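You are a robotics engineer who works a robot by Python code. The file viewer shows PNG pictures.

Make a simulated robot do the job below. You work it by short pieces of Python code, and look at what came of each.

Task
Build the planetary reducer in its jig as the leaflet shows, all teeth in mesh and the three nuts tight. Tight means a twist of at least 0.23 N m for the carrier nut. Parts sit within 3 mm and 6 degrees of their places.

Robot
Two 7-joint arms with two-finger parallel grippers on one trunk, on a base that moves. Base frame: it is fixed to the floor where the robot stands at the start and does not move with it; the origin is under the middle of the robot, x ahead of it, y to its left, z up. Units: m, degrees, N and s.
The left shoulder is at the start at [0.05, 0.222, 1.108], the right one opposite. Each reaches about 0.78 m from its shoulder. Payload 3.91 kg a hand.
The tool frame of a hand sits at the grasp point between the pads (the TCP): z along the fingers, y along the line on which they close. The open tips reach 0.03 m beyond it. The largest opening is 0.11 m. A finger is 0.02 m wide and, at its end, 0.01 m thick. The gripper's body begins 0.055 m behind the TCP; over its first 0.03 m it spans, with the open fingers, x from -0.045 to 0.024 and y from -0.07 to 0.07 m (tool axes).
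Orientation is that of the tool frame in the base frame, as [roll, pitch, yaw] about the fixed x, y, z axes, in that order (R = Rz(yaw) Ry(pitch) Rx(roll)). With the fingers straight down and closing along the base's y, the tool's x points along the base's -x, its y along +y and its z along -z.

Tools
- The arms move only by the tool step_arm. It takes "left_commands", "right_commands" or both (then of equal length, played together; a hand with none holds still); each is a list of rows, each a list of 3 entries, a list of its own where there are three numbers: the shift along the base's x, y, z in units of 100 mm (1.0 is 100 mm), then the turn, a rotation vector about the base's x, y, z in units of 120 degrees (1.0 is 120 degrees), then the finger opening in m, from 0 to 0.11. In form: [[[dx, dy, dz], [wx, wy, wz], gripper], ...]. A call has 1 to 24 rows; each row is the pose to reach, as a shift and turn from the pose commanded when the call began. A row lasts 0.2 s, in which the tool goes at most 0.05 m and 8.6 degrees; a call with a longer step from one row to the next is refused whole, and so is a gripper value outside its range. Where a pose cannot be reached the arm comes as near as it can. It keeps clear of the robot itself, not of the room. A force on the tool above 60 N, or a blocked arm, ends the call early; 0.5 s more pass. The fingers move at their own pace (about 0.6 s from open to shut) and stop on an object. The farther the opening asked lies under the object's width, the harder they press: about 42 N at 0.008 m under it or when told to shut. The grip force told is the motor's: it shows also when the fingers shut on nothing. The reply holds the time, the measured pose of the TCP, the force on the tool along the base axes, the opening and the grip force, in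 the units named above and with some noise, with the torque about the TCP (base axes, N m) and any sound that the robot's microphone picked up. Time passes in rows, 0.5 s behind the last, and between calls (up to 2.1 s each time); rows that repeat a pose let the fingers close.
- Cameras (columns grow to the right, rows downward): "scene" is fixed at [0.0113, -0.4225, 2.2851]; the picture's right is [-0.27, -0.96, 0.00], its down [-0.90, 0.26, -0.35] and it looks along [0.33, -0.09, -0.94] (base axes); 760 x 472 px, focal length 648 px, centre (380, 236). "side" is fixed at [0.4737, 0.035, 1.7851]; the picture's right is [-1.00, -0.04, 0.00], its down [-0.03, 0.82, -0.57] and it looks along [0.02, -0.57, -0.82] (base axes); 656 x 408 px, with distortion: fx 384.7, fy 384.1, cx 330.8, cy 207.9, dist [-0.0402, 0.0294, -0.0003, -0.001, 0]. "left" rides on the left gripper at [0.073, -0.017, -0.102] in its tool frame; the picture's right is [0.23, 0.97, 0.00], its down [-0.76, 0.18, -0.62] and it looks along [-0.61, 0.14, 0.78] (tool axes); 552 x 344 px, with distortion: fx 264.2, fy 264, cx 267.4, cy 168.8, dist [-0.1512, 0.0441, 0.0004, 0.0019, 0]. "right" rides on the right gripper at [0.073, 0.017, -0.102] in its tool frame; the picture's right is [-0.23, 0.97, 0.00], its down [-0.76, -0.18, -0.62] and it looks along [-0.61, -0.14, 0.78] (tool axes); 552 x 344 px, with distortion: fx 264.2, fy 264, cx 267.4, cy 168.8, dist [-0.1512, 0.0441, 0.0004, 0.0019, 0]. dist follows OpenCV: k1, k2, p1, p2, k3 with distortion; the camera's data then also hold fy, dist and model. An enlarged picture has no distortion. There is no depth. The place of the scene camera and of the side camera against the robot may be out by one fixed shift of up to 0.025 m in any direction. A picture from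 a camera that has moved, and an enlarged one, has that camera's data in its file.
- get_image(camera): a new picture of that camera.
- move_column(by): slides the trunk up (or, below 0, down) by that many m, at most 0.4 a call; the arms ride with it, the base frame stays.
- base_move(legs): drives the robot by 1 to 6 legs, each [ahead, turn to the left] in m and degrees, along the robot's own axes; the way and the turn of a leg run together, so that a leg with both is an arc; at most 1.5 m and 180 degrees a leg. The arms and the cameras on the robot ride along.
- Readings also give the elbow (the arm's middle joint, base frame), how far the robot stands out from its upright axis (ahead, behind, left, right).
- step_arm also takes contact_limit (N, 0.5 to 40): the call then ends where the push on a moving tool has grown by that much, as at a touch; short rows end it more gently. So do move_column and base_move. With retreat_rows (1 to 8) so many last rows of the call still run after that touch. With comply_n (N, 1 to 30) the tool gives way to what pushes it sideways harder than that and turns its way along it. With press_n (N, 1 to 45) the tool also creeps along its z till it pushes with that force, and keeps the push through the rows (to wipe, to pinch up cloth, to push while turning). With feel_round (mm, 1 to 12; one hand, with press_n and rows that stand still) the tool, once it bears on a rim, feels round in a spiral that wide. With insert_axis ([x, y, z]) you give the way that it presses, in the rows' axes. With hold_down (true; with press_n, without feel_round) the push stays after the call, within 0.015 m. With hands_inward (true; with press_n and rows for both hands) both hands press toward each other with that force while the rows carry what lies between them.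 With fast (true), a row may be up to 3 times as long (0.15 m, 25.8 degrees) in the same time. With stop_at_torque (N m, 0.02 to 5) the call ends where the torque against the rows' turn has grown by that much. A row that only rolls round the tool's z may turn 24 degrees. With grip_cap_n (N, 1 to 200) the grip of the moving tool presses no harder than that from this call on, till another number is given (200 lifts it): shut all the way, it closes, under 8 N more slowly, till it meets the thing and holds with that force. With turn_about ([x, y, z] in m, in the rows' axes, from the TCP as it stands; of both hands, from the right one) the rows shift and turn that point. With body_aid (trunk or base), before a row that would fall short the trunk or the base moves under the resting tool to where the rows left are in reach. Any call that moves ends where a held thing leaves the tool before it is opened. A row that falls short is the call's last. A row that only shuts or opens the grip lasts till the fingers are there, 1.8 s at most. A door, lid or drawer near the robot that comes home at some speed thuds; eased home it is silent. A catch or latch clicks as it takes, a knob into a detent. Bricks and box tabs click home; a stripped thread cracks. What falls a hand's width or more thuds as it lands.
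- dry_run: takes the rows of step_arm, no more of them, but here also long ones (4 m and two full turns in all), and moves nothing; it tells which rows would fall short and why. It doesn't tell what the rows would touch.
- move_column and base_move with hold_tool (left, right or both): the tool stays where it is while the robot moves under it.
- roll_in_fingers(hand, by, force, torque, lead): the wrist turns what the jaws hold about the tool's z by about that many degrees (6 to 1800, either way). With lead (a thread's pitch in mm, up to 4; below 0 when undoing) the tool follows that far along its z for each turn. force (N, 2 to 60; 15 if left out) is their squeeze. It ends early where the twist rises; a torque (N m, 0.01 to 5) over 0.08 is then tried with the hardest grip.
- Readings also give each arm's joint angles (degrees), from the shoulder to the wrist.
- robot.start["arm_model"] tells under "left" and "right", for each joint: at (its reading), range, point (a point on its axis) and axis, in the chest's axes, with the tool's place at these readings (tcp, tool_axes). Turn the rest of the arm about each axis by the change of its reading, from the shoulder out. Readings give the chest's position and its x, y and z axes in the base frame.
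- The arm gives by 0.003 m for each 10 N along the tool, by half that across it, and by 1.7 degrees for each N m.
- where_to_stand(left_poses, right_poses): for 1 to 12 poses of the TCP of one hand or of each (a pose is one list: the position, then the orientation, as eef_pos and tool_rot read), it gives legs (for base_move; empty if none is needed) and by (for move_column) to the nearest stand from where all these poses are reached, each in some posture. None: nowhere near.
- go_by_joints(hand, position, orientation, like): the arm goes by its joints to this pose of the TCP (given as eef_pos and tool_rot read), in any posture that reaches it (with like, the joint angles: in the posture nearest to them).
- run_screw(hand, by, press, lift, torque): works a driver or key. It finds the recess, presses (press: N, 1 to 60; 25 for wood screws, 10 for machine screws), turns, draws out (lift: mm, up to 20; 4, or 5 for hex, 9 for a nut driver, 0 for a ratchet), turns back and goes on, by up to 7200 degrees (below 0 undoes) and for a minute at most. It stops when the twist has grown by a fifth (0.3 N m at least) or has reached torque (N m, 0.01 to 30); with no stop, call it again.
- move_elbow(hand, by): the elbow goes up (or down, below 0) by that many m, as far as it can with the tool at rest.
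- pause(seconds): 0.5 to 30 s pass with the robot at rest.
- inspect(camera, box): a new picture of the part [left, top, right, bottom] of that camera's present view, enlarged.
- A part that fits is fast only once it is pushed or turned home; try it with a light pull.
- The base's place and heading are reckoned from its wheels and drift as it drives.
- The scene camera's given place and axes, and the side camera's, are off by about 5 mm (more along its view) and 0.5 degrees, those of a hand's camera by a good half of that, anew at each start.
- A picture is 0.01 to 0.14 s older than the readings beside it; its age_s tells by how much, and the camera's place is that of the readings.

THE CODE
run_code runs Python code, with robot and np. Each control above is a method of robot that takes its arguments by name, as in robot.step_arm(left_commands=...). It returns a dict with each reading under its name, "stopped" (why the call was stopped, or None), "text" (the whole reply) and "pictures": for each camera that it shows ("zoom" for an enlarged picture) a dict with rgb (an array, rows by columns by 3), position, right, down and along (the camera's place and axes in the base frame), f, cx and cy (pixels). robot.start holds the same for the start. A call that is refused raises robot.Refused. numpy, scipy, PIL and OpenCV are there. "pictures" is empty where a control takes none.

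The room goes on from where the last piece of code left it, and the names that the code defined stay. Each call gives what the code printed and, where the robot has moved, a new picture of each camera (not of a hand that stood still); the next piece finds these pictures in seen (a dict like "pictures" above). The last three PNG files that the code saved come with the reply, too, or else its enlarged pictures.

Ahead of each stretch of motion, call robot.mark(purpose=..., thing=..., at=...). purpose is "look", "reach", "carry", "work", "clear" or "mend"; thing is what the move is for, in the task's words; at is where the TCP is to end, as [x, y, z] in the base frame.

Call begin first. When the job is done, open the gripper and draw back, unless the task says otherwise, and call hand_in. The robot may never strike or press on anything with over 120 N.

Request:
begin()

```text
The code runs in /workdir/runs/start0.
clock: 0.0
left_eef_pos: [0.3976, -0.0686, 1.1652]
left_tool_rot: [180.0, 0.1, 180.0]
left_ft_force: [1.4, 0.2, 0.2]
left_wrist_torque: [-0.02, 0.01, 0.02]
left_width: 0.1102
left_gripper_force: 0.0
left_joint angles: [121.1, -2.9, -83.2, 64.5, -63.1, 106.9, -106.6]
left_elbow: [0.3049, 0.1877, 1.2619]
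right_eef_pos: [0.3121, -0.4069, 1.1149]
right_tool_rot: [-179.9, 0.0, -179.9]
right_ft_force: [-0.1, -0.4, 0.3]
right_wrist_torque: [-0.02, 0.02, 0.03]
right_width: 0.1101
right_gripper_force: 0.0
right_joint angles: [10.1, 112.6, 12.7, 108.0, 119.2, -103.7, 22.0]
right_elbow: [0.0485, -0.4943, 1.2287]
trunk travel left (down, up): [-0.35, 0.132]
robot x, y, heading: [0.0021, 0.0007, -0.3]
stands out: [0.443, 0.293, 0.293, 0.565]
chest position: [0.0002, -0.0001, 1.1078]
chest axes: [[1.0, 0.0, 0.0], [0.0, 1.0, 0.0], [0.0, 0.0, 1.0]]
at 0 s; pictures: scene, right, left, side
```

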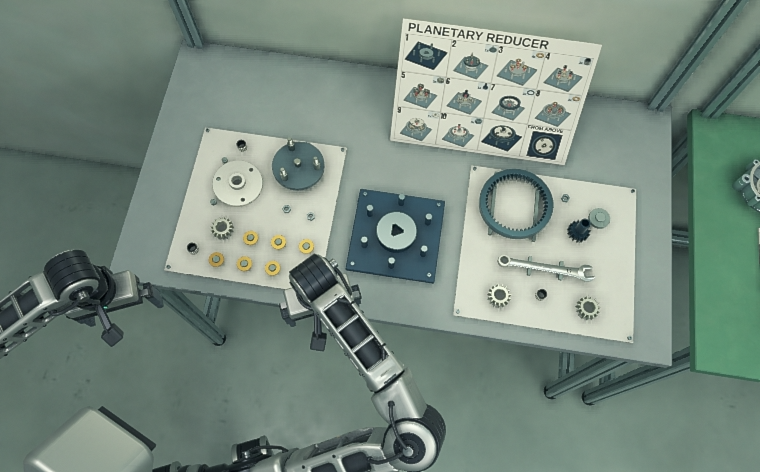

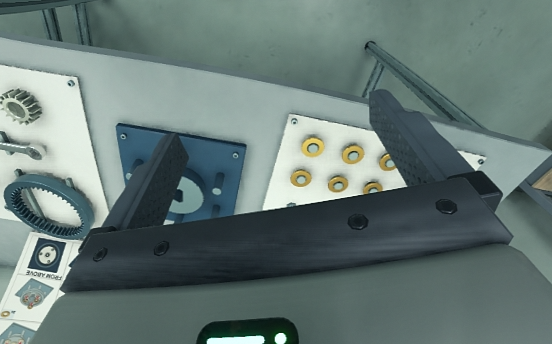

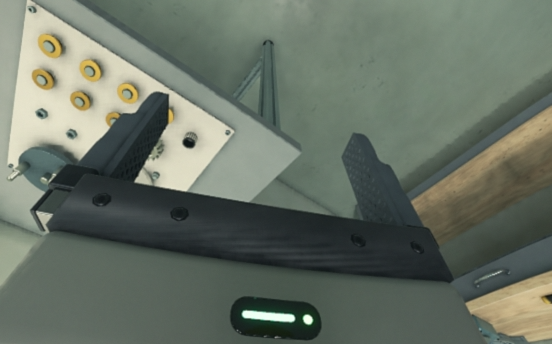

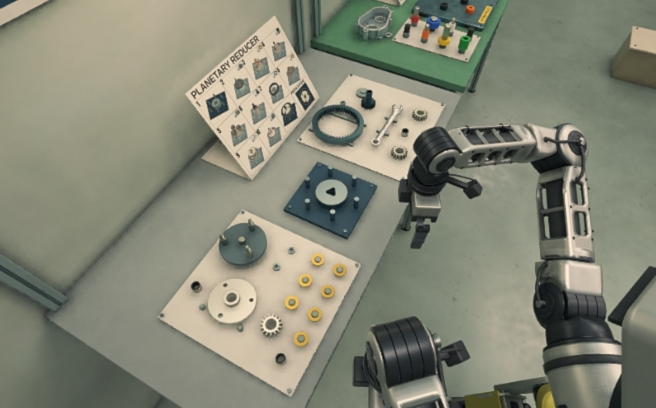

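```python
from PIL import Image
import cv2
def sv(a,name): Image.fromarray(a).save(name)
print(robot.start.keys())
print(robot.start['text'][:3000])
for i,b in enumerate([[390,10,510,90],[490,20,610,100],[385,85,505,165]]):
    r=robot.inspect(camera='scene',box=b)
    p=r['pictures']['zoom']; print(p['rgb'].shape, {k:v for k,v in p.items() if k!='rgb'})
    sv(p['rgb'],f'z{i}.png')
```

```text
dict_keys(['stopped', 'text', 'clock', 'left_eef_pos', 'left_tool_rot', 'left_ft_force', 'left_wrist_torque', 'left_width', 'left_gripper_force', 'left_joint angles', 'left_elbow', 'right_eef_pos', 'right_tool_rot', 'right_ft_force', 'right_wrist_torque', 'right_width', 'right_gripper_force', 'right_joint angles', 'right_elbow', 'trunk travel left (down, up)', 'robot x, y, heading', 'stands out', 'chest position', 'chest axes', 'pictures', 'arm_model'])
clock: 0.0
left_eef_pos: [0.3976, -0.0686, 1.1652]
left_tool_rot: [180.0, 0.1, 180.0]
left_ft_force: [1.4, 0.2, 0.2]
left_wrist_torque: [-0.02, 0.01, 0.02]
left_width: 0.1102
left_gripper_force: 0.0
left_joint angles: [121.1, -2.9, -83.2, 64.5, -63.1, 106.9, -106.6]
left_elbow: [0.3049, 0.1877, 1.2619]
right_eef_pos: [0.3121, -0.4069, 1.1149]
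right_tool_rot: [-179.9, 0.0, -179.9]
right_ft_force: [-0.1, -0.4, 0.3]
right_wrist_torque: [-0.02, 0.02, 0.03]
right_width: 0.1101
right_gripper_force: 0.0
right_joint angles: [10.1, 112.6, 12.7, 108.0, 119.2, -103.7, 22.0]
right_elbow: [0.0485, -0.4943, 1.2287]
trunk travel left (down, up): [-0.35, 0.132]
robot x, y, heading: [0.0021, 0.0007, -0.3]
stands out: [0.443, 0.293, 0.293, 0.565]
chest position: [0.0002, -0.0001, 1.1078]
chest axes: [[1.0, 0.0, 0.0], [0.0, 1.0, 0.0], [0.0, 0.0, 1.0]]
(472, 760, 3) {'position': array([ 0.0113, -0.4225,  2.2851]), 'right': array([-0.2727, -0.9621,  0.    ]), 'down': array([-0.9021,  0.2557, -0.3475]), 'along': array([ 0.3343, -0.0948, -0.9377]), 'f': 3825.6, 'cx': -33.0, 'cy': 1333.4, 'age_s': 0.11}
(472, 760, 3) {'position': array([ 0.0113, -0.4225,  2.2851]), 'right': array([-0.2727, -0.9621,  0.    ]), 'down': array([-0.9021,  0.2557, -0.3475]), 'along': array([ 0.3343, -0.0948, -0.9377]), 'f': 3825.6, 'cx': -623.0, 'cy': 1274.4, 'age_s': 0.11}
(472, 760, 3) {'position': array([ 0.0113, -0.4225,  2.2851]), 'right': array([-0.2727, -0.9621,  0.    ]), 'down': array([-0.9021,  0.2557, -0.3475]), 'along': array([ 0.3343, -0.0948, -0.9377]), 'f': 3825.6, 'cx': -3.5, 'cy': 890.9, 'age_s': 0.11}
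at 0 s; pictures: z0.png, z1.png, z2.png
```

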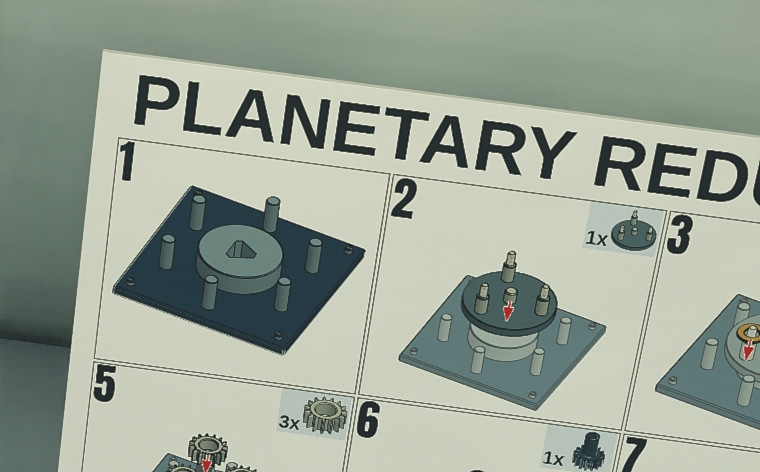

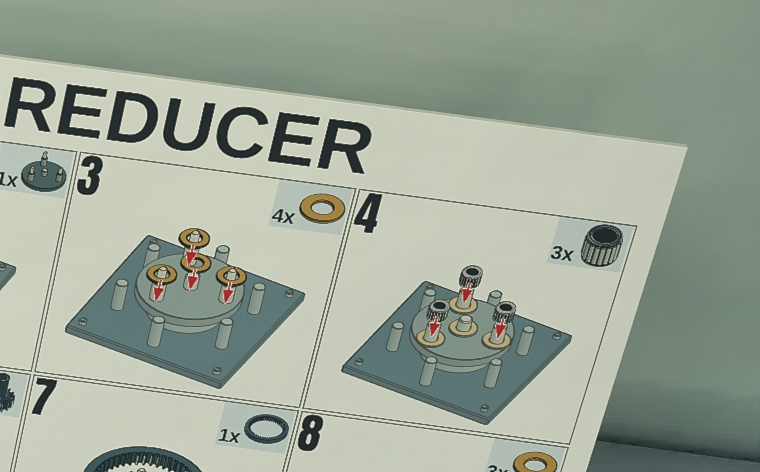

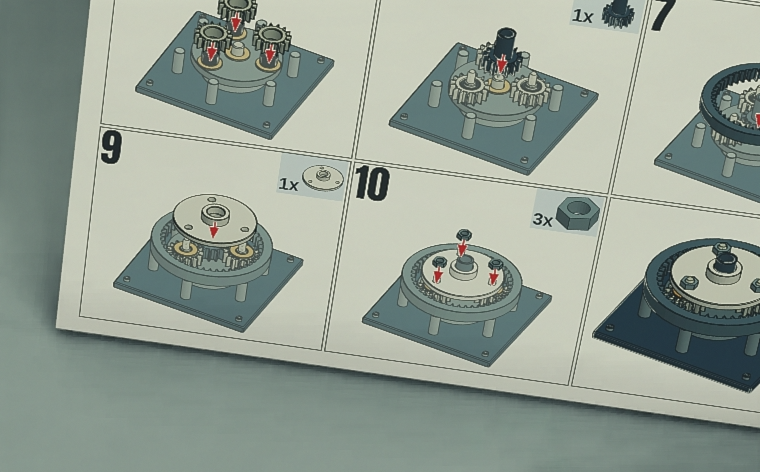

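```python
def zoom(cam,b,name):
    r=robot.inspect(camera=cam,box=b)
    p=r['pictures']['zoom']; sv(p['rgb'],name); return p
zoom('scene',[470,80,590,165],'z0.png')
zoom('scene',[395,60,515,135],'z1.png')
zoom('side',[180,10,330,190],'z2.png')
print(robot.start['arm_model'])
```

```text
{'left': {'at': [121.12, -2.91, -83.16, 64.46, -63.09, 106.9, -106.6], 'range': [[-66.0, 170.0], [-23.0, 147.0], [-147.0, 147.0], [2.0, 144.0], [-164.0, 164.0], [-115.0, 115.0], [-172.0, 172.0]], 'point': [[0.05, 0.1578, 0.0], [0.05, 0.2222, 0.0], [0.1263, 0.2177, 0.0461], [0.3023, 0.1873, 0.1552], [0.3439, 0.1105, 0.1906], [0.3976, -0.069, 0.2477], [0.3976, -0.0691, 0.1927]], 'axis': [[0.0, -1.0, 0.0], [-0.5169, 0.0, 0.856], [-0.8549, 0.0508, -0.5162], [0.508, -0.119, -0.8531], [-0.2741, 0.9166, -0.2911], [0.9581, 0.2865, 0.0], [-0.0001, 0.0004, 1.0]], 'slides': [False, False, False, False, False, False, False], 'tcp': [0.3976, -0.0691, 0.0577], 'tool_axes': [[-1.0, -0.0008, -0.0001], [-0.0008, 1.0, -0.0004], [0.0001, -0.0004, -1.0]]}, 'right': {'at': [10.15, 112.55, 12.71, 107.99, 119.21, -103.71, 22.03], 'range': [[-66.0, 170.0], [-23.0, 147.0], [-147.0, 147.0], [2.0, 144.0], [-164.0, 164.0], [-115.0, 115.0], [-172.0, 172.0]], 'point': [[0.05, -0.1578, 0.0], [0.05, -0.2222, 0.0], [0.044, -0.3047, 0.0337], [0.0484, -0.4954, 0.1198], [0.1358, -0.4788, 0.1511], [0.312, -0.4072, 0.1976], [0.312, -0.4072, 0.1426]], 'axis': [[0.0, -1.0, 0.0], [-0.9844, 0.0, -0.1762], [-0.0676, -0.9235, 0.3775], [-0.3753, 0.3741, 0.848], [0.9001, 0.3654, 0.2372], [0.3762, -0.9265, -0.0002], [0.0001, 0.0003, -1.0]], 'slides': [False, False, False, False, False, False, False], 'tcp': [0.312, -0.4072, 0.0076], 'tool_axes': [[-1.0, -0.0012, -0.0001], [-0.0012, 1.0, 0.0003], [0.0001, 0.0003, -1.0]]}}
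at 0 s; pictures: z0.png, z1.png, z2.png
```

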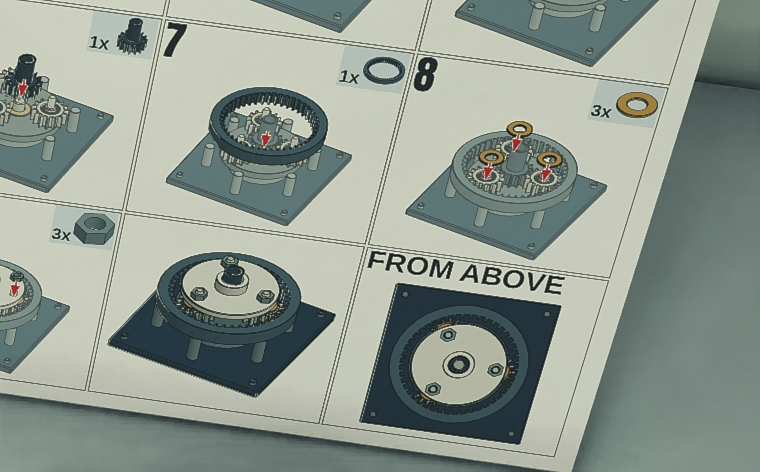

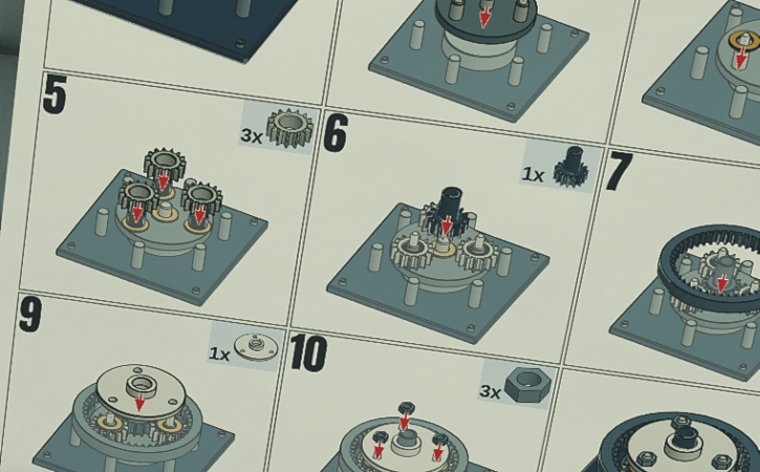

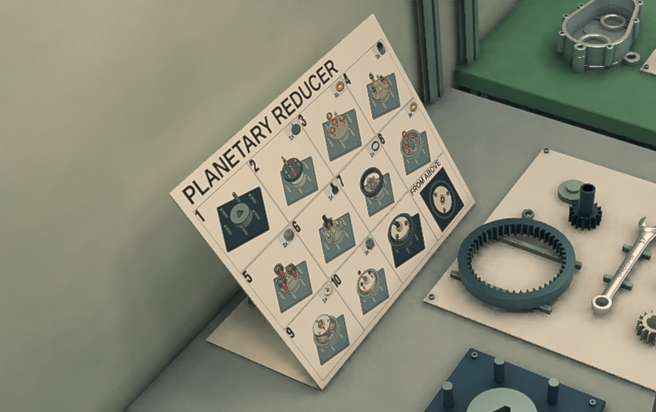

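```python
Z={}
Z['a']=zoom('scene',[195,125,335,215],'z0.png')
Z['b']=zoom('scene',[175,195,335,295],'z1.png')
Z['c']=zoom('scene',[325,185,470,285],'z2.png')
```

```text
at 0 s; pictures: z0.png, z1.png, z2.png
```

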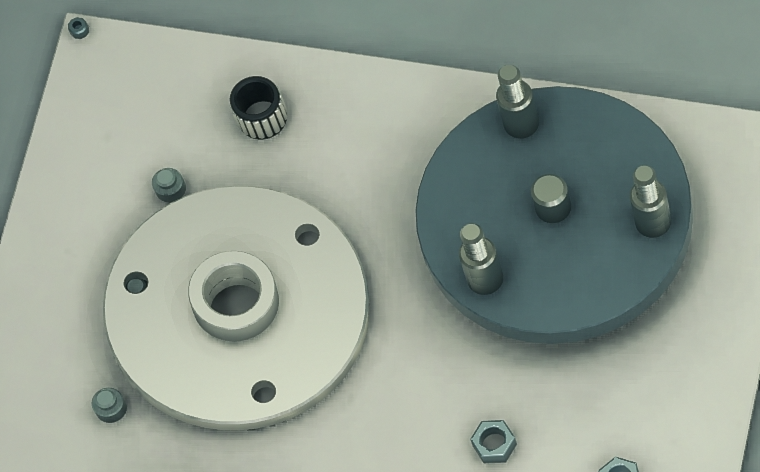

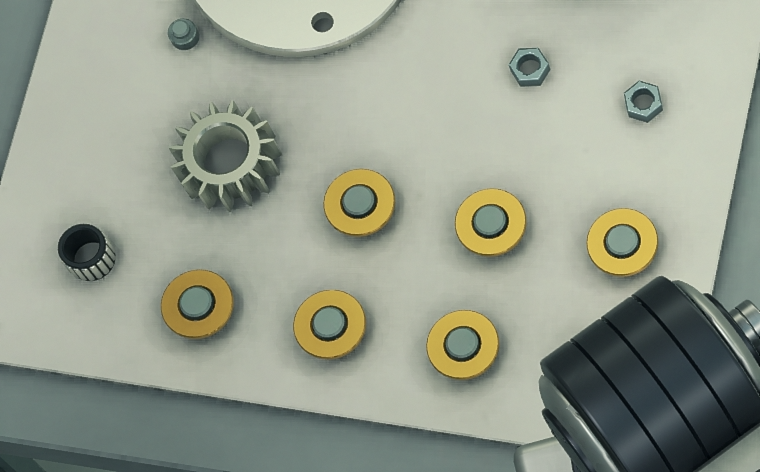

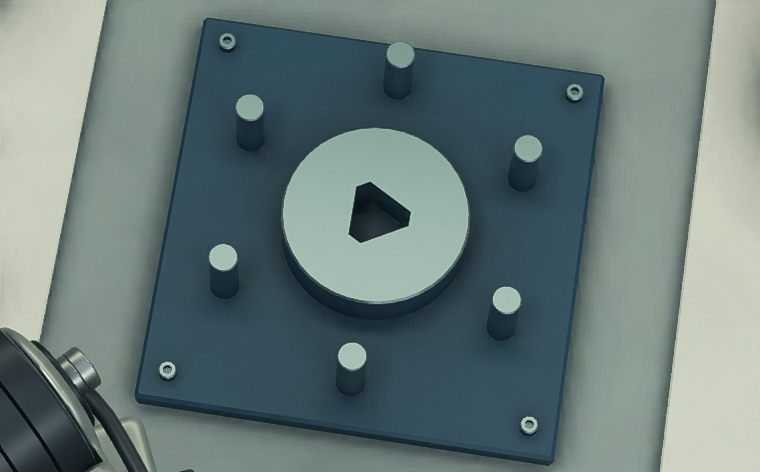

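```python
Z['d']=zoom('scene',[470,160,620,250],'z0.png')
Z['e']=zoom('scene',[475,245,615,330],'z1.png')
Z['f']=zoom('side',[300,70,450,180],'z2.png')
```

```text
at 0 s; pictures: z0.png, z1.png, z2.png
```

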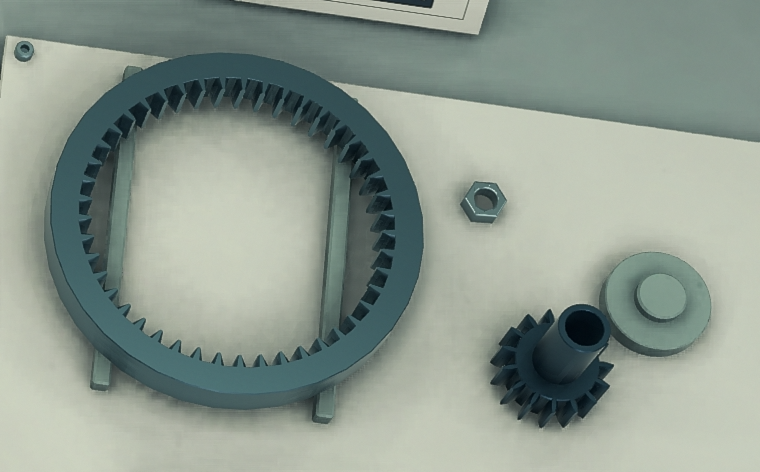

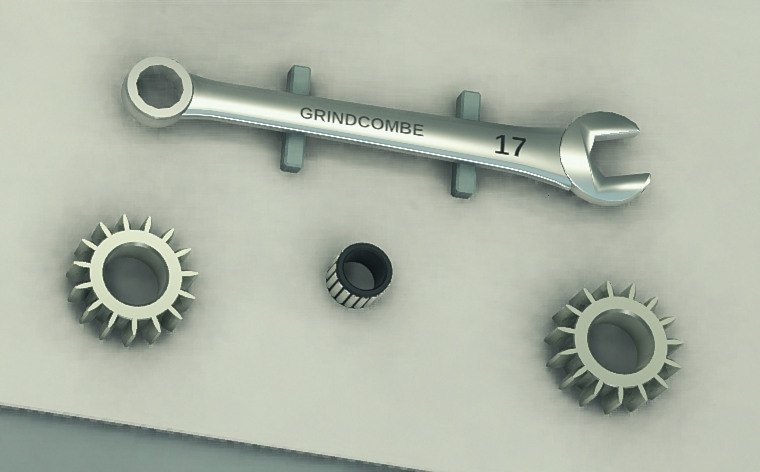

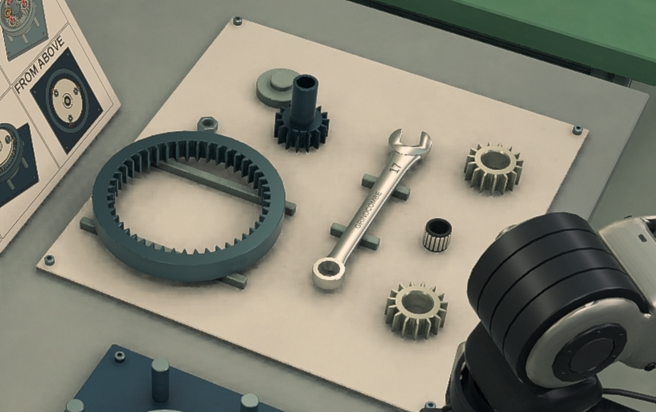

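```python
Z['g']=zoom('side',[185,215,295,283],'z0.png')
Z['h']=zoom('side',[255,250,365,318],'z1.png')
Z['i']=zoom('side',[275,160,385,240],'z2.png')
for k in 'ghi': print({a:b for a,b in Z[k].items() if a!='rgb'})
for c in ['scene','side','left','right']:
    print(c,{a:b for a,b in robot.start['pictures'][c].items() if a!='rgb'})
```

```text
{'position': array([0.4737, 0.035 , 1.7851]), 'right': array([-0.9992, -0.0403,  0.    ]), 'down': array([-0.0332,  0.8231, -0.5669]), 'along': array([ 0.0229, -0.5664, -0.8238]), 'f': 2278.6, 'cx': 868.2, 'cy': -39.5, 'age_s': 0.09}
{'position': array([0.4737, 0.035 , 1.7851]), 'right': array([-0.9992, -0.0403,  0.    ]), 'down': array([-0.0332,  0.8231, -0.5669]), 'along': array([ 0.0229, -0.5664, -0.8238]), 'f': 2285.4, 'cx': 451.9, 'cy': -248.8, 'age_s': 0.09}
{'position': array([0.4737, 0.035 , 1.7851]), 'right': array([-0.9992, -0.0403,  0.    ]), 'down': array([-0.0332,  0.8231, -0.5669]), 'along': array([ 0.0229, -0.5664, -0.8238]), 'f': 1973.8, 'cx': 331.8, 'cy': 246.4, 'age_s': 0.09}
scene {'position': array([ 0.0113, -0.4225,  2.2851]), 'right': array([-0.2727, -0.9621,  0.    ]), 'down': array([-0.9021,  0.2557, -0.3475]), 'along': array([ 0.3343, -0.0948, -0.9377]), 'f': 648.4, 'cx': 380.0, 'cy': 236.0, 'age_s': 0.11}
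side {'position': array([0.4737, 0.035 , 1.7851]), 'right': array([-0.9992, -0.0403,  0.    ]), 'down': array([-0.0332,  0.8231, -0.5669]), 'along': array([ 0.0229, -0.5664, -0.8238]), 'f': 384.7, 'cx': 330.8, 'cy': 207.9, 'fy': 384.1, 'dist': array([-0.0402,  0.0294, -0.0003, -0.001 ,  0.    ]), 'model': 'radial', 'age_s': 0.09}
left {'position': array([ 0.3249, -0.0869,  1.2674]), 'right': array([-2.274e-01,  9.738e-01,  2.000e-04]), 'down': array([0.7614, 0.1776, 0.6234]), 'along': array([ 0.6071,  0.1419, -0.7818]), 'f': 264.2, 'cx': 267.4, 'cy': 168.8, 'fy': 264.0, 'dist': array([-0.1512,  0.0441,  0.0004,  0.0019,  0.    ]), 'model': 'radial', 'age_s': 0.024}
right {'position': array([ 0.2391, -0.3906,  1.2178]), 'right': array([0.2255, 0.9742, 0.0015]), 'down': array([ 0.7615, -0.1771,  0.6235]), 'along': array([ 0.6077, -0.1395, -0.7819]), 'f': 264.2, 'cx': 267.4, 'cy': 168.8, 'fy': 264.0, 'dist': array([-0.1512,  0.0441,  0.0004,  0.0019,  0.    ]), 'model': 'radial', 'age_s': 0.041}
at 0 s; pictures: z0.png, z1.png, z2.png
```

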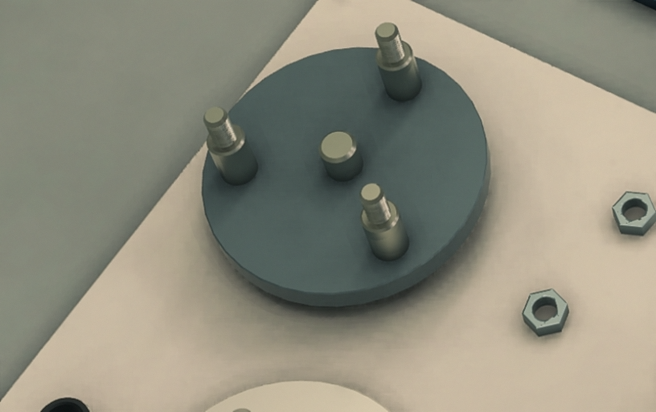

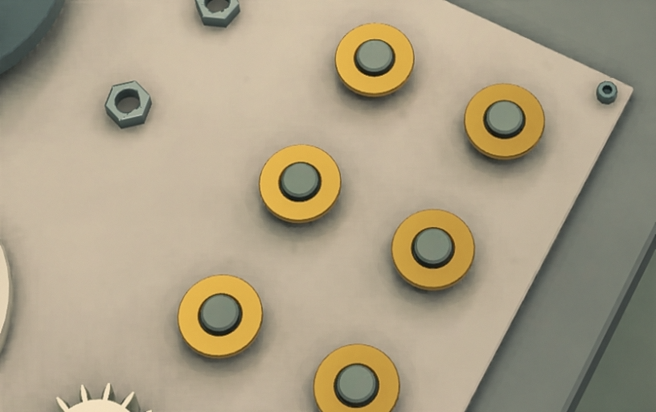

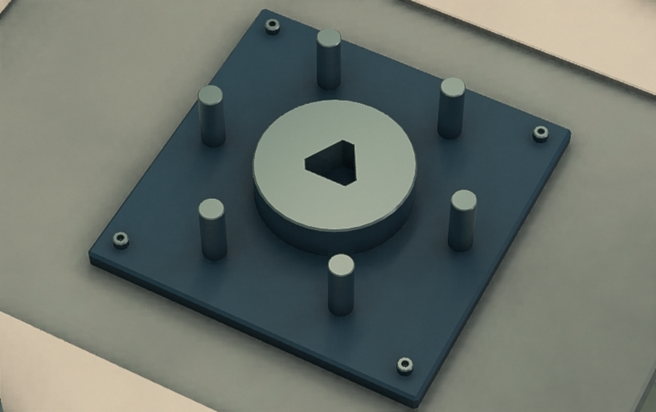

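```python
Z['j']=zoom('side',[180,268,290,336],'z0.png')
Z['k']=zoom('side',[235,305,345,373],'z1.png')
Z['l']=zoom('side',[305,80,415,148],'z2.png')
```

```text
at 0 s; pictures: z0.png, z1.png, z2.png
```

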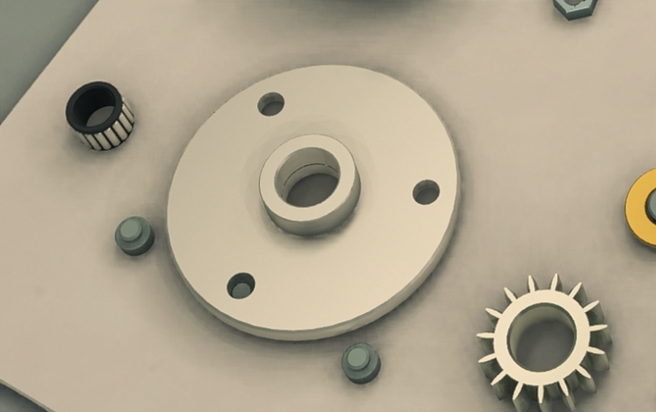

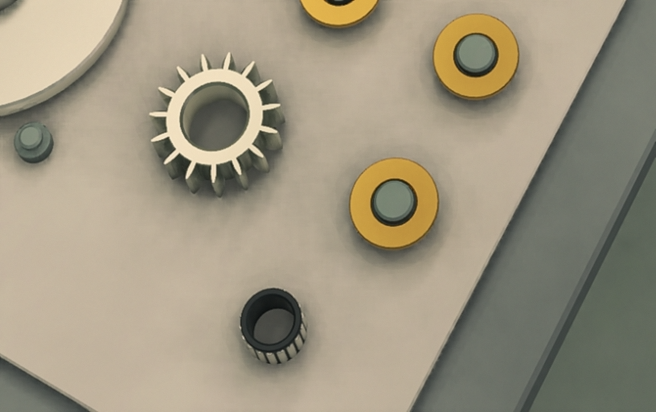

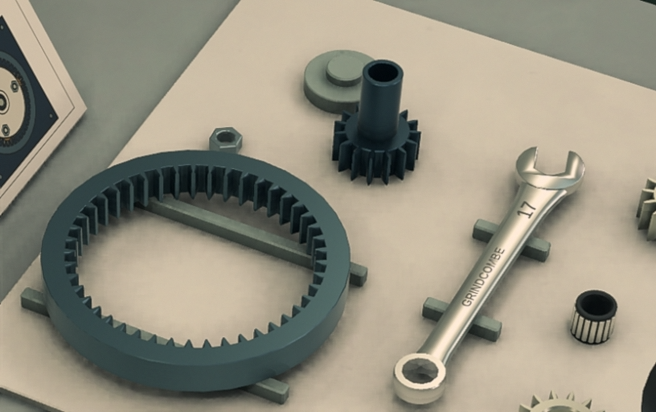

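```python
np.set_printoptions(precision=4,suppress=True,linewidth=150)
from scipy.optimize import least_squares
from scipy.spatial.transform import Rotation as Rot
def ray(p,u,v):
    if 'dist' in p:
        K=np.array([[p['f'],0,p['cx']],[0,p['fy'],p['cy']],[0,0,1]])
        x,y=cv2.undistortPointsIter(np.array([[[u,v]]],float),K,np.array(p['dist']),None,None,(3,100,1e-10))[0,0]
    else:
        x=(u-p['cx'])/p['f']; y=(v-p['cy'])/p['f']
    d=np.array(p['along'])+x*np.array(p['right'])+y*np.array(p['down'])
    return np.array(p['position']),d/np.linalg.norm(d)
def tri(*obs):
    A=np.zeros((3,3));b=np.zeros(3);L=[]
    for p,u,v in obs:
        o,d=ray(p,u,v);M=np.eye(3)-np.outer(d,d);A+=M;b+=M@o;L.append((M,o))
    X=np.linalg.solve(A,b)
    return X,max(np.linalg.norm(M@(X-o)) for M,o in L)
def onz(p,u,v,z):
    o,d=ray(p,u,v);return o+d*(z-o[2])/d[2]
pts={
'car_c':(('a',549,190),('g',338,146)),
'car_p1':(('a',509,74),('g',215,115)),
'car_p2':(('a',644,174),('g',387,31)),
'car_p3':(('a',470,233),('g',371,191)),
'car_p1b':(('a',521,122),('g',239,167)),
'cov_h1':(('a',135,282),('j',241,285)),
'cov_h2':(('a',307,234),('j',271,104)),
'cov_h3':(('a',263,391),('j',426,192)),
'cov_boss':(('a',231,290),('j',307,177)),
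'peg1':(('a',166,179),('j',131,231)),
'peg2':(('a',106,399),('j',359,357)),
'peg3':(('a',135,286),('j',240,290)),
'jig_c':(('c',376,215),('i',334,164)),
'post1':(('c',400,54),('i',210,95)),
'post2':(('c',528,148),('i',329,38)),
'post3':(('c',507,300),('i',452,87)),
'post4':(('c',352,356),('i',463,200)),
'post5':(('c',223,257),('i',341,264)),
'post6':(('c',249,107),('i',211,209)),
'jcorner':(('c',206,19),('i',90,252)),
'jcorner2':(('c',604,76),('i',265,9)),
'jcorner3':(('c',553,456),('i',571,131)),
'jcorner4':(('c',136,396),('i',416,402)),
'w1':(('b',622,240),('h',374,56)),
'w2':(('b',489,220),('h',299,180)),
'w3':(('b',358,200),('h',219,313)),
'w5':(('b',462,342),('h',356,383)),
'w7':(('b',196,301),('k',394,201)),
'nut1':(('b',529,65),('h',127,103)),
'gearL':(('b',221,147),('k',215,116)),
'brgL1':(('b',83,245),('k',271,317)),
'brgL2':(('a',255,98),('j',94,106)),
'sun':(('d',584,326),('l',382,72)),
'nut3':(('d',485,199),('l',225,136)),
'gearR1':(('e',136,273),('f',416,300)),
'gearR2':(('e',620,341),('f',494,159)),
'brgR':(('e',365,269),('f',438,228)),
'ring':(('d',237,221),('l',196,258)),
'trayRc':(('d',6,37),('f',37,266)),
}
P0={}
for k,o in pts.items():
    X,e=tri(*[(Z[a],u,v) for a,u,v in o]);P0[k]=X;print(k,X,round(e*1000,1))
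```

```text
car_c [ 0.7096 -0.4255  0.965 ] 2.4
car_p1 [ 0.7532 -0.4216  0.9938] 2.4
car_p2 [ 0.6915 -0.4658  0.9917] 1.9
car_p3 [ 0.6842 -0.389   0.9942] 2.9
car_p1b [ 0.7529 -0.4213  0.9515] 2.6
cov_h1 [ 0.7307 -0.2416  0.9378] 3.4
cov_h2 [ 0.7364 -0.3179  0.9306] 2.9
cov_h3 [ 0.6686 -0.2842  0.929 ] 3.4
cov_boss [ 0.7114 -0.2821  0.9457] 3.5
peg1 [ 0.7798 -0.2633  0.9315] 3.1
peg2 [ 0.6829 -0.2182  0.9307] 3.7
peg3 [ 0.7316 -0.2408  0.9335] 3.9
jig_c [ 0.4961 -0.599   0.9384] 2.5
post1 [ 0.5647 -0.6303  0.9556] 1.9
post2 [ 0.5026 -0.6746  0.9538] 1.6
post3 [ 0.4341 -0.6434  0.9523] 2.2
post4 [ 0.4277 -0.5672  0.953 ] 2.7
post5 [ 0.4895 -0.5229  0.9555] 2.7
post6 [ 0.5581 -0.5542  0.9562] 2.3
jcorner [ 0.624  -0.5501  0.9192] 2.3
jcorner2 [ 0.5425 -0.7286  0.9151] 1.2
jcorner3 [ 0.3664 -0.6475  0.9127] 1.4
jcorner4 [ 0.449  -0.4686  0.9127] 2.8
w1 [ 0.521  -0.3975  0.9264] 3.4
w2 [ 0.5475 -0.3397  0.9282] 3.7
w3 [ 0.574  -0.2825  0.9292] 3.9
w5 [ 0.5302 -0.3021  0.8069] 1.2
w7 [ 0.5453 -0.1998  0.9294] 4.1
nut1 [ 0.6226 -0.3749  0.9206] 3.1
gearL [ 0.6143 -0.2265  0.9373] 3.7
brgL1 [ 0.5847 -0.1555  0.9361] 4.6
brgL2 [ 0.803  -0.3101  0.941 ] 2.8
sun [ 0.389  -0.9958  0.9669] 0.3
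nut3 [ 0.4737 -0.9978  0.9174] 1.0
gearR1 [ 0.2975 -0.7741  0.9273] 2.5
gearR2 [ 0.2185 -0.9493  0.9252] 1.5
brgR [ 0.2738 -0.863   0.9234] 1.2
ring [ 0.4876 -0.8797  0.9345] 0.3
trayRc [ 0.6135 -0.8166  0.9112] 1.2
at 0 s; pictures: none, as the robot has not moved
```

```python
import time
S=robot.start['pictures']
ang=np.radians(-24.7);U=np.array([np.cos(ang),np.sin(ang),0]);V=np.array([-np.sin(ang),np.cos(ang),0]);J0=P0['jig_c'].copy()
def uv(X): return np.array([(X-J0)@U,(X-J0)@V,X[2]])
for n,(u,v) in dict(fl=(113,267),fr=(671,366),bl=(183,43),br=(671,110)).items(): print(n,uv(onz(S['scene'],u,v,0.905)))
for n,(u,v) in dict(footL=(220,343),footR=(548,395),footR2=(585,403)).items(): print(n,uv(onz(S['scene'],u,v,0.0)))
for k,X in P0.items(): print(k,uv(X))
poses_l=[list(P0[k][:2])+[0.96,180,0,155] for k in ['brgL2','brgL1','w1','w7','jig_c','car_c']]
poses_r=[list(P0[k][:2])+[0.96,180,0,155] for k in ['sun','nut3','gearR1','gearR2','jig_c','ring']]
r=robot.where_to_stand(left_poses=poses_l,right_poses=poses_r);print(r['text'] if r else r)
zoom('scene',[0,230,380,472],'z0.png');zoom('side',[330,200,656,408],'z1.png');zoom('right',[0,0,552,200],'z2.png')
```

```text
fl [-0.1736  0.6136  0.905 ]
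fr [-0.2034 -0.6161  0.905 ]
bl [0.4324 0.6142 0.905 ]
br [ 0.4257 -0.616   0.905 ]
footL [-0.1643  0.5858  0.    ]
footR [-0.1654 -0.5737  0.    ]
footR2 [-0.1727 -0.7009  0.    ]
car_c [0.1215 0.2468 0.965 ]
car_p1 [0.1594 0.2686 0.9938]
car_p2 [0.1218 0.2026 0.9917]
car_p3 [0.0831 0.2693 0.9942]
car_p1b [0.159  0.2687 0.9515]
cov_h1 [0.0638 0.4227 0.9378]
cov_h2 [0.1009 0.3557 0.9306]
cov_h3 [0.0252 0.3581 0.929 ]
cov_boss [0.0632 0.3779 0.9457]
peg1 [0.1174 0.4235 0.9315]
peg2 [0.0106 0.424  0.9307]
peg3 [0.0642 0.4238 0.9335]
jig_c [0.     0.     0.9384]
post1 [0.0754 0.0002 0.9556]
post2 [ 0.0375 -0.066   0.9538]
post3 [-0.0377 -0.0663  0.9523]
post4 [-0.0754  0.0002  0.953 ]
post5 [-0.0378  0.0663  0.9555]
post6 [0.0376 0.0665 0.9562]
jcorner [0.0957 0.0979 0.9192]
jcorner2 [ 0.0963 -0.0984  0.9151]
jcorner3 [-0.0976 -0.0982  0.9127]
jcorner4 [-0.0973  0.0987  0.9127]
w1 [-0.0615  0.1935  0.9264]
w2 [-0.0617  0.257   0.9282]
w3 [-0.0615  0.32    0.9292]
w5 [-0.0931  0.2839  0.8069]
w7 [-0.1221  0.3832  0.9294]
nut1 [0.0213 0.2564 0.9206]
gearL [-0.0483  0.3878  0.9373]
brgL1 [-0.1049  0.4399  0.9361]
brgL2 [0.1581 0.3907 0.941 ]
sun [ 0.0685 -0.4053  0.9669]
nut3 [ 0.1463 -0.3717  0.9174]
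gearR1 [-0.1073 -0.2421  0.9273]
gearR2 [-0.1058 -0.4342  0.9252]
brgR [-0.0916 -0.3328  0.9234]
ring [ 0.1095 -0.2586  0.9345]
trayRc [ 0.1976 -0.1486  0.9112]
legs: [[0.0, -74.1], [0.546, 0.0], [0.0, 44.1]]
by: 0.0
at 0 s; pictures: scene, side, z0.png, z1.png, z2.png
```

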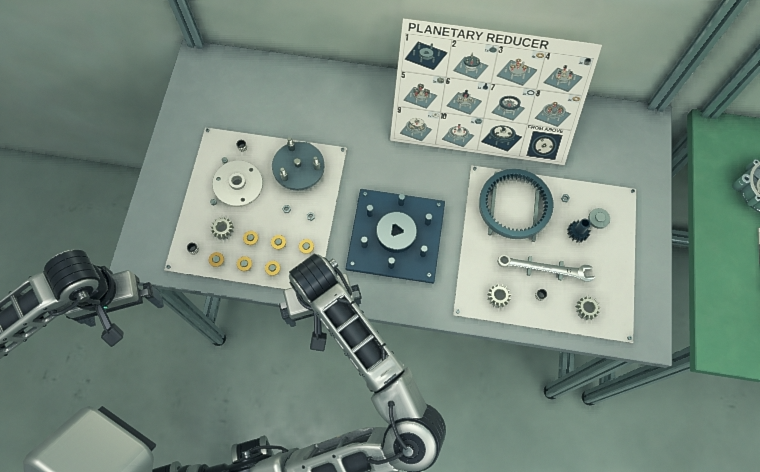

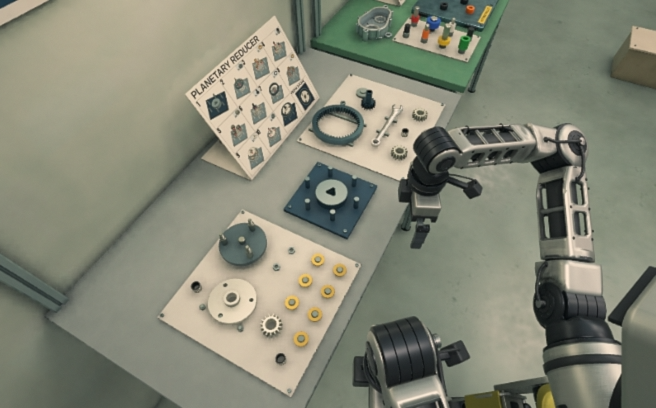

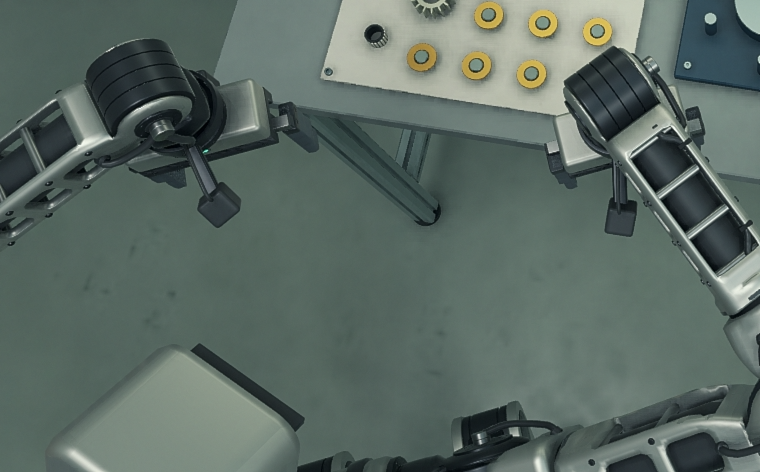

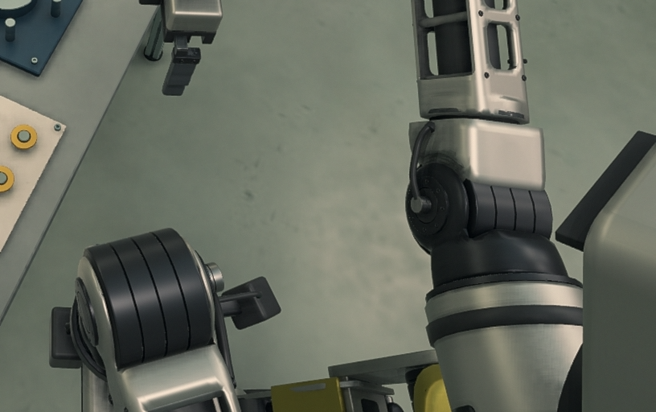

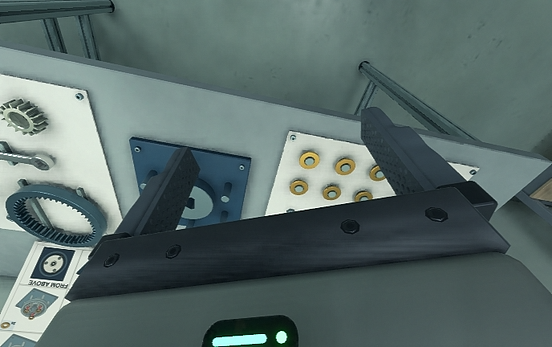

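```python
AM=robot.start['arm_model']
def fk(h,q,full=False):
    m=AM[h];R=np.eye(3);t=np.zeros(3);pts=[]
    for i in range(7):
        p=np.array(m['point'][i]);a=np.array(m['axis'][i]);a=a/np.linalg.norm(a)
        pts.append(R@p+t)
        Ri=Rot.from_rotvec(a*np.radians(q[i]-m['at'][i])).as_matrix()
        t=t+R@(p-Ri@p);R=R@Ri
    X=R@np.array(m['tcp'])+t;Rt=R@np.array(m['tool_axes']).T
    return (X,Rt,pts) if full else (X,Rt)
def Rdown(psi):  # psi: turn of the hand from the 'camera toward robot' pose
    return Rot.from_euler('xyz',[180,0,180+psi],degrees=True).as_matrix()
def ik(h,X,R,q0):
    rg=np.array(AM[h]['range']);q0=np.array(q0,float)
    def f(q):
        x,r=fk(h,q);return np.r_[(x-X)*1000,Rot.from_matrix(r@R.T).as_rotvec()*200,(q-q0)*0.003]
    s=least_squares(f,np.clip(q0,rg[:,0]+3.1,rg[:,1]-3.1),bounds=(rg[:,0]+3,rg[:,1]-3),max_nfev=60)
    return s.x,np.linalg.norm(s.fun[:6])
for u0 in [-0.44,-0.40]:
  for zc in [1.108,1.17]:
    print('stand',u0,zc)
    for h,ks in [('left',['brgL2','brgL1','w1','jig_c']),('right',['sun','nut3','gearR1','jig_c'])]:
        for k in ks:
            X=uv(P0[k]);X=np.array([X[0]-u0,X[1],0.95-zc])
            q,e=ik(h,X,Rdown(0),AM[h]['at']);print('  ',h,k,np.round(q),round(e,1),fk(h,q,True)[2][3])
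```

```text
stand -0.44 1.108
   left brgL2 [  94.   40.  -92.   47.  -90.   90. -169.] 20.3 [0.2913 0.3966 0.0176]
   left brgL1 [ 105.   92.  -99.  112.  -88.   96. -160.] 0.0 [ 0.0598  0.5203 -0.0004]
   left w1 [ 103.   53.  -98.  119.  -83.   88. -114.] 0.0 [0.2414 0.4474 0.0399]
   left jig_c [ 100.   13.  -97.   88.  -80.   86. -106.] 0.0 [0.3402 0.2704 0.049 ]
   right sun [-52. 136.  28.  73. 127. -70.   7.] 0.0 [ 0.2343 -0.4237  0.1202]
   right nut3 [-63. 144.  38.  58. 128. -71.   6.] 19.9 [ 0.2781 -0.3873  0.0984]
   right gearR1 [-31. 132.  27. 130. 113. -60.  54.] 0.0 [ 0.1698 -0.4379  0.1677]
   right jig_c [-63. 144.  66. 114. 106. -57.  71.] 100.0 [ 0.2778 -0.3823  0.107 ]
stand -0.44 1.17
   left brgL2 [  88.   39.  -94.   47.  -90.   83. -169.] 19.7 [ 0.2925  0.3956 -0.0082]
   left brgL1 [  99.   92. -105.  112.  -92.   85. -160.] 0.0 [ 0.0591  0.5203 -0.0036]
   left w1 [  97.   52. -104.  119.  -91.   80. -114.] 0.0 [0.2467 0.4455 0.0195]
   left jig_c [  94.   13. -101.   88.  -85.   80. -106.] 0.0 [0.3441 0.2679 0.0187]
   right sun [-59. 137.  26.  73. 128. -61.   7.] 0.0 [ 0.2503 -0.4203  0.0981]
   right nut3 [-63. 144.  28.  65. 133. -57.   7.] 34.6 [ 0.2775 -0.3895  0.0961]
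   right gearR1 [-43. 132.  26. 130. 100. -53.  61.] 0.0 [ 0.2034 -0.4369  0.1392]
   right jig_c [-63. 144.  57. 116. 102. -48.  72.] 115.1 [ 0.2783 -0.3835  0.1041]
stand -0.4 1.108
   left brgL2 [  93.   46.  -89.   57.  -90.   94. -169.] 1.9 [0.2704 0.4228 0.0129]
   left brgL1 [ 106.  100.  -97.  120.  -88.   98. -160.] 0.0 [ 0.0208  0.5188 -0.0109]
   left w1 [ 103.   57.  -98.  128.  -82.   88. -109.] 0.0 [0.2265 0.4595 0.0389]
   left jig_c [101.  15. -97.  98. -80.  85. -99.] 0.0 [0.3372 0.2808 0.055 ]
   right sun [-44. 129.  25.  85. 122. -69.  12.] 0.0 [ 0.1993 -0.4469  0.1274]
   right nut3 [-59. 144.  32.  63. 131. -71.   7.] 0.0 [ 0.2696 -0.3902  0.1119]
   right gearR1 [-25. 127.  24. 138. 110. -62.  59.] 0.0 [ 0.1456 -0.4536  0.1622]
   right jig_c [-63. 144.  68. 119. 106. -59.  77.] 89.5 [ 0.2777 -0.3822  0.1075]
stand -0.4 1.17
   left brgL2 [  87.   46.  -91.   57.  -90.   86. -169.] 1.8 [ 0.2705  0.4228 -0.0108]
   left brgL1 [  99.  100. -104.  120.  -94.   86. -160.] 0.0 [ 0.0181  0.5186 -0.0097]
   left w1 [  97.   56. -105.  128.  -92.   81. -108.] 0.0 [0.2323 0.4576 0.0182]
   left jig_c [  95.   14. -102.   98.  -86.   79.  -98.] 0.0 [0.3421 0.2776 0.0239]
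   right sun [-53. 129.  24.  85. 120. -60.  13.] 0.0 [ 0.2164 -0.4468  0.1042]
   right nut3 [-63. 144.  27.  67. 133. -61.   7.] 6.7 [ 0.2774 -0.3898  0.0959]
   right gearR1 [-40. 127.  25. 138.  94. -56.  68.] 0.0 [ 0.1825 -0.4561  0.1293]
   right jig_c [-63. 144.  58. 121. 100. -49.  77.] 104.7 [ 0.2782 -0.3834  0.1044]
at 0 s; pictures: none, as the robot has not moved
```

```python
for k,(l,r_) in dict(w1=((42,78),(301,178)),w2=((80,100),(338,184))).items():
    X,e=tri((S['left'],*l),(S['right'],*r_));print(k,X,e,X-P0[k])
X,e=tri((S['left'],31.5,10),(S['right'],294.5,121));print('screw',X,e)
print(fk('right',[100,13,-97,88,-80,86,-106],True))
rng=np.random.default_rng(0)
rg=np.array(AM['right']['range'])
X=np.array([0.40,0,0.95-1.108]);sol=[]
for i in range(25):
    q,e=ik('right',X,Rdown(0),rng.uniform(rg[:,0],rg[:,1]))
    if e<1: print(np.round(q),fk('right',q,True)[2][3])
```

```text
w1 [ 0.5158 -0.3994  0.8997] 0.0006172724566100433 [-0.0052 -0.0019 -0.0267]
w2 [ 0.5424 -0.3423  0.9   ] 0.0005566229991563994 [-0.0051 -0.0026 -0.0283]
screw [ 0.4212 -0.3935  0.8891] 0.0013098564015216246
(array([ 0.438 ,  0.0001, -0.1596]), array([[-1.    , -0.0003, -0.0027],
       [-0.0002,  1.    , -0.0049],
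       [ 0.0027, -0.0049, -1.    ]]), [array([ 0.05  , -0.1578,  0.    ]), array([ 0.05  , -0.2222,  0.    ]), array([ 0.1357, -0.2423,  0.0151]), array([ 0.3404, -0.2698,  0.0488]), array([ 0.3848, -0.1866,  0.0452]), array([0.4386, 0.001 , 0.0304]), array([ 0.4384,  0.0008, -0.0246])])
[ 136.   -3. -138.   98.  146.  -50.   58.] [ 0.2668 -0.191   0.2025]
[ 89.  15. -82.  98. -90.  97. -98.] [ 0.3425 -0.2805 -0.0044]
[101.  15. -97.  98. -80.  85. -99.] [ 0.3374 -0.2809  0.0541]
[  74.   11.  -66.   98.   77. -112.   81.] [ 0.3369 -0.2619 -0.0716]
[  76.   12.  -68.   98.   78. -111.   81.] [ 0.3379 -0.2643 -0.0659]
[  78.   12.  -70.   98.   80. -109.   81.] [ 0.3394 -0.268  -0.0562]
[  74.   11.  -66.   98.   77. -112.   81.] [ 0.3369 -0.2619 -0.0716]
[  74.   11.  -66.   98.   77. -112.   81.] [ 0.3369 -0.2619 -0.0716]
[ 134.   -2. -136.   98.  142.  -52.   60.] [ 0.2723 -0.1989  0.1976]
[ 92.  15. -86.  98. -88.  94. -98.] [ 0.342  -0.282   0.0114]
at 0 s; pictures: none, as the robot has not moved
```

```python
robot.mark(purpose='reach',thing='stand in front of the jig',at=[0.46,-0.66,1.165])
r=robot.base_move(legs=[[0,-73.4],[0.450,0],[0,49.0]])
print(r['text']);last=r
```

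```text
clock: 8.2
left_eef_pos: [0.4666, -0.6484, 1.1667]
left_tool_rot: [-180.0, 0.0, 157.5]
left_ft_force: [-0.1, -1.1, 0.5]
left_wrist_torque: [0.01, 0.0, 0.01]
left_width: 0.1102
left_gripper_force: 0.0
left_joint angles: [121.1, -2.9, -83.1, 64.6, -63.1, 106.9, -106.5]
left_elbow: [0.4793, -0.3752, 1.2606]
right_eef_pos: [0.2588, -0.9271, 1.116]
right_tool_rot: [-180.0, -0.1, 157.6]
right_ft_force: [0.1, -0.5, 0.3]
right_wrist_torque: [0.04, 0.0, -0.02]
right_width: 0.1101
right_gripper_force: 0.0
right_joint angles: [10.1, 112.6, 12.8, 108.0, 119.2, -103.7, 22.1]
right_elbow: [-0.0195, -0.9108, 1.2266]
trunk travel left (down, up): [-0.35, 0.132]
robot x, y, heading: [0.1264, -0.4341, -22.5]
stands out: [0.442, 0.293, 0.293, 0.565]
chest position: [0.1264, -0.4325, 1.1079]
chest axes: [[0.9238, -0.3828, 0.0002], [0.3828, 0.9238, 0.0002], [-0.0003, -0.0001, 1.0]]
at 8 s; pictures: scene, right, left, side
```

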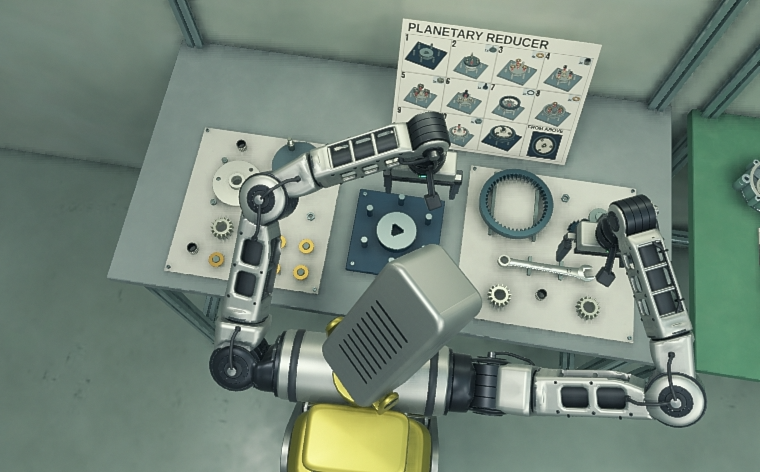

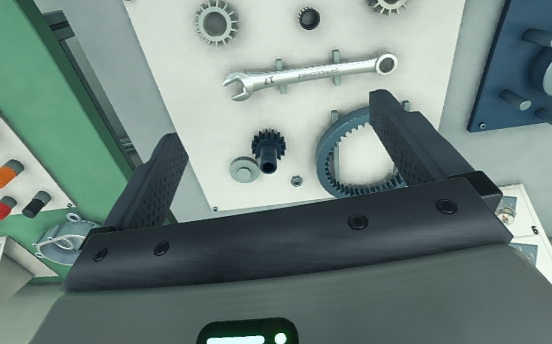

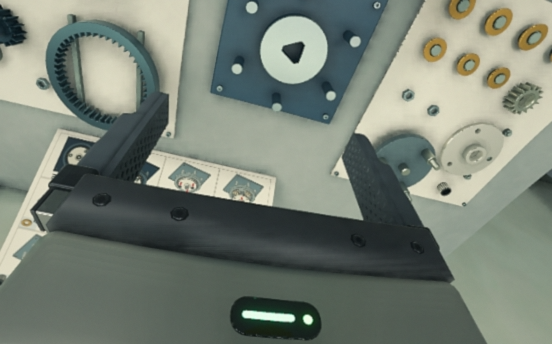

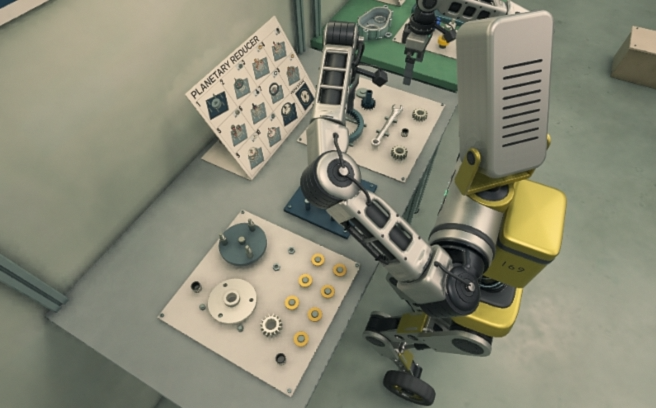

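```python
A={}
A['L1']=zoom('left',[200,0,385,125],'z0.png')
A['L2']=zoom('left',[375,95,552,215],'z1.png')
A['L3']=zoom('left',[385,0,552,125],'z2.png')
for k in A: print({a:b for a,b in A[k].items() if a!='rgb'})
for i in range(5):
    r=robot.get_image(camera='left');p=r['pictures']['left'];print(p['position'],p['along'],p['right'],r.get('left_eef_pos'),r.get('clock'))
print(r.keys());print(r['text'])
```

```text
{'position': array([ 0.3939, -0.6376,  1.2674]), 'right': array([ 0.1641,  0.9864, -0.0013]), 'down': array([ 0.7718, -0.1275,  0.623 ]), 'along': array([ 0.6144, -0.1032, -0.7822]), 'f': 650.9, 'cx': 207.9, 'cy': 455.1, 'age_s': 0.03}
{'position': array([ 0.3939, -0.6376,  1.2674]), 'right': array([ 0.1641,  0.9864, -0.0013]), 'down': array([ 0.7718, -0.1275,  0.623 ]), 'along': array([ 0.6144, -0.1032, -0.7822]), 'f': 667.7, 'cx': -273.0, 'cy': 213.7, 'age_s': 0.03}
{'position': array([ 0.3939, -0.6376,  1.2674]), 'right': array([ 0.1641,  0.9864, -0.0013]), 'down': array([ 0.7718, -0.1275,  0.623 ]), 'along': array([ 0.6144, -0.1032, -0.7822]), 'f': 621.9, 'cx': -218.8, 'cy': 453.1, 'age_s': 0.03}
[ 0.3939 -0.6376  1.2674] [ 0.6144 -0.1032 -0.7822] [ 0.1641  0.9864 -0.0013] None None
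[ 0.3939 -0.6376  1.2674] [ 0.6144 -0.1032 -0.7822] [ 0.1641  0.9864 -0.0013] None None
[ 0.3939 -0.6376  1.2674] [ 0.6144 -0.1032 -0.7822] [ 0.1641  0.9864 -0.0013] None None
[ 0.3939 -0.6376  1.2674] [ 0.6144 -0.1032 -0.7822] [ 0.1641  0.9864 -0.0013] None None
[ 0.3939 -0.6376  1.2674] [ 0.6144 -0.1032 -0.7822] [ 0.1641  0.9864 -0.0013] None None
dict_keys(['stopped', 'text', 'taken', 'pictures'])
taken
at 8 s; pictures: z0.png, z1.png, z2.png
```

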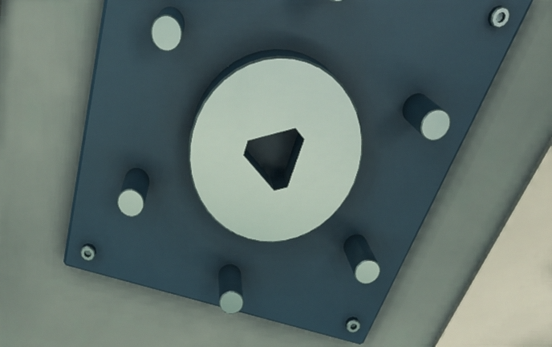

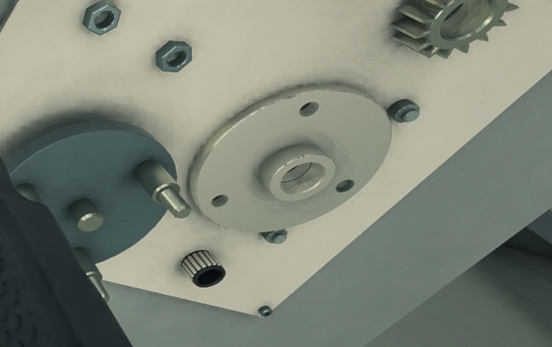

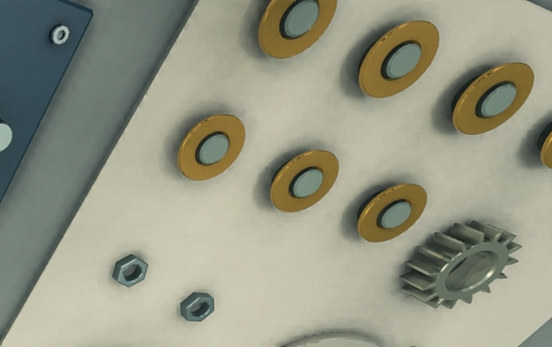

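```python
A['Lf1']=zoom('left',[105,80,205,142],'z0.png')
A['Lf2']=zoom('left',[315,120,415,182],'z1.png')
A['R1']=zoom('right',[185,110,335,205],'z2.png')
```

```text
at 8 s; pictures: z0.png, z1.png, z2.png
```

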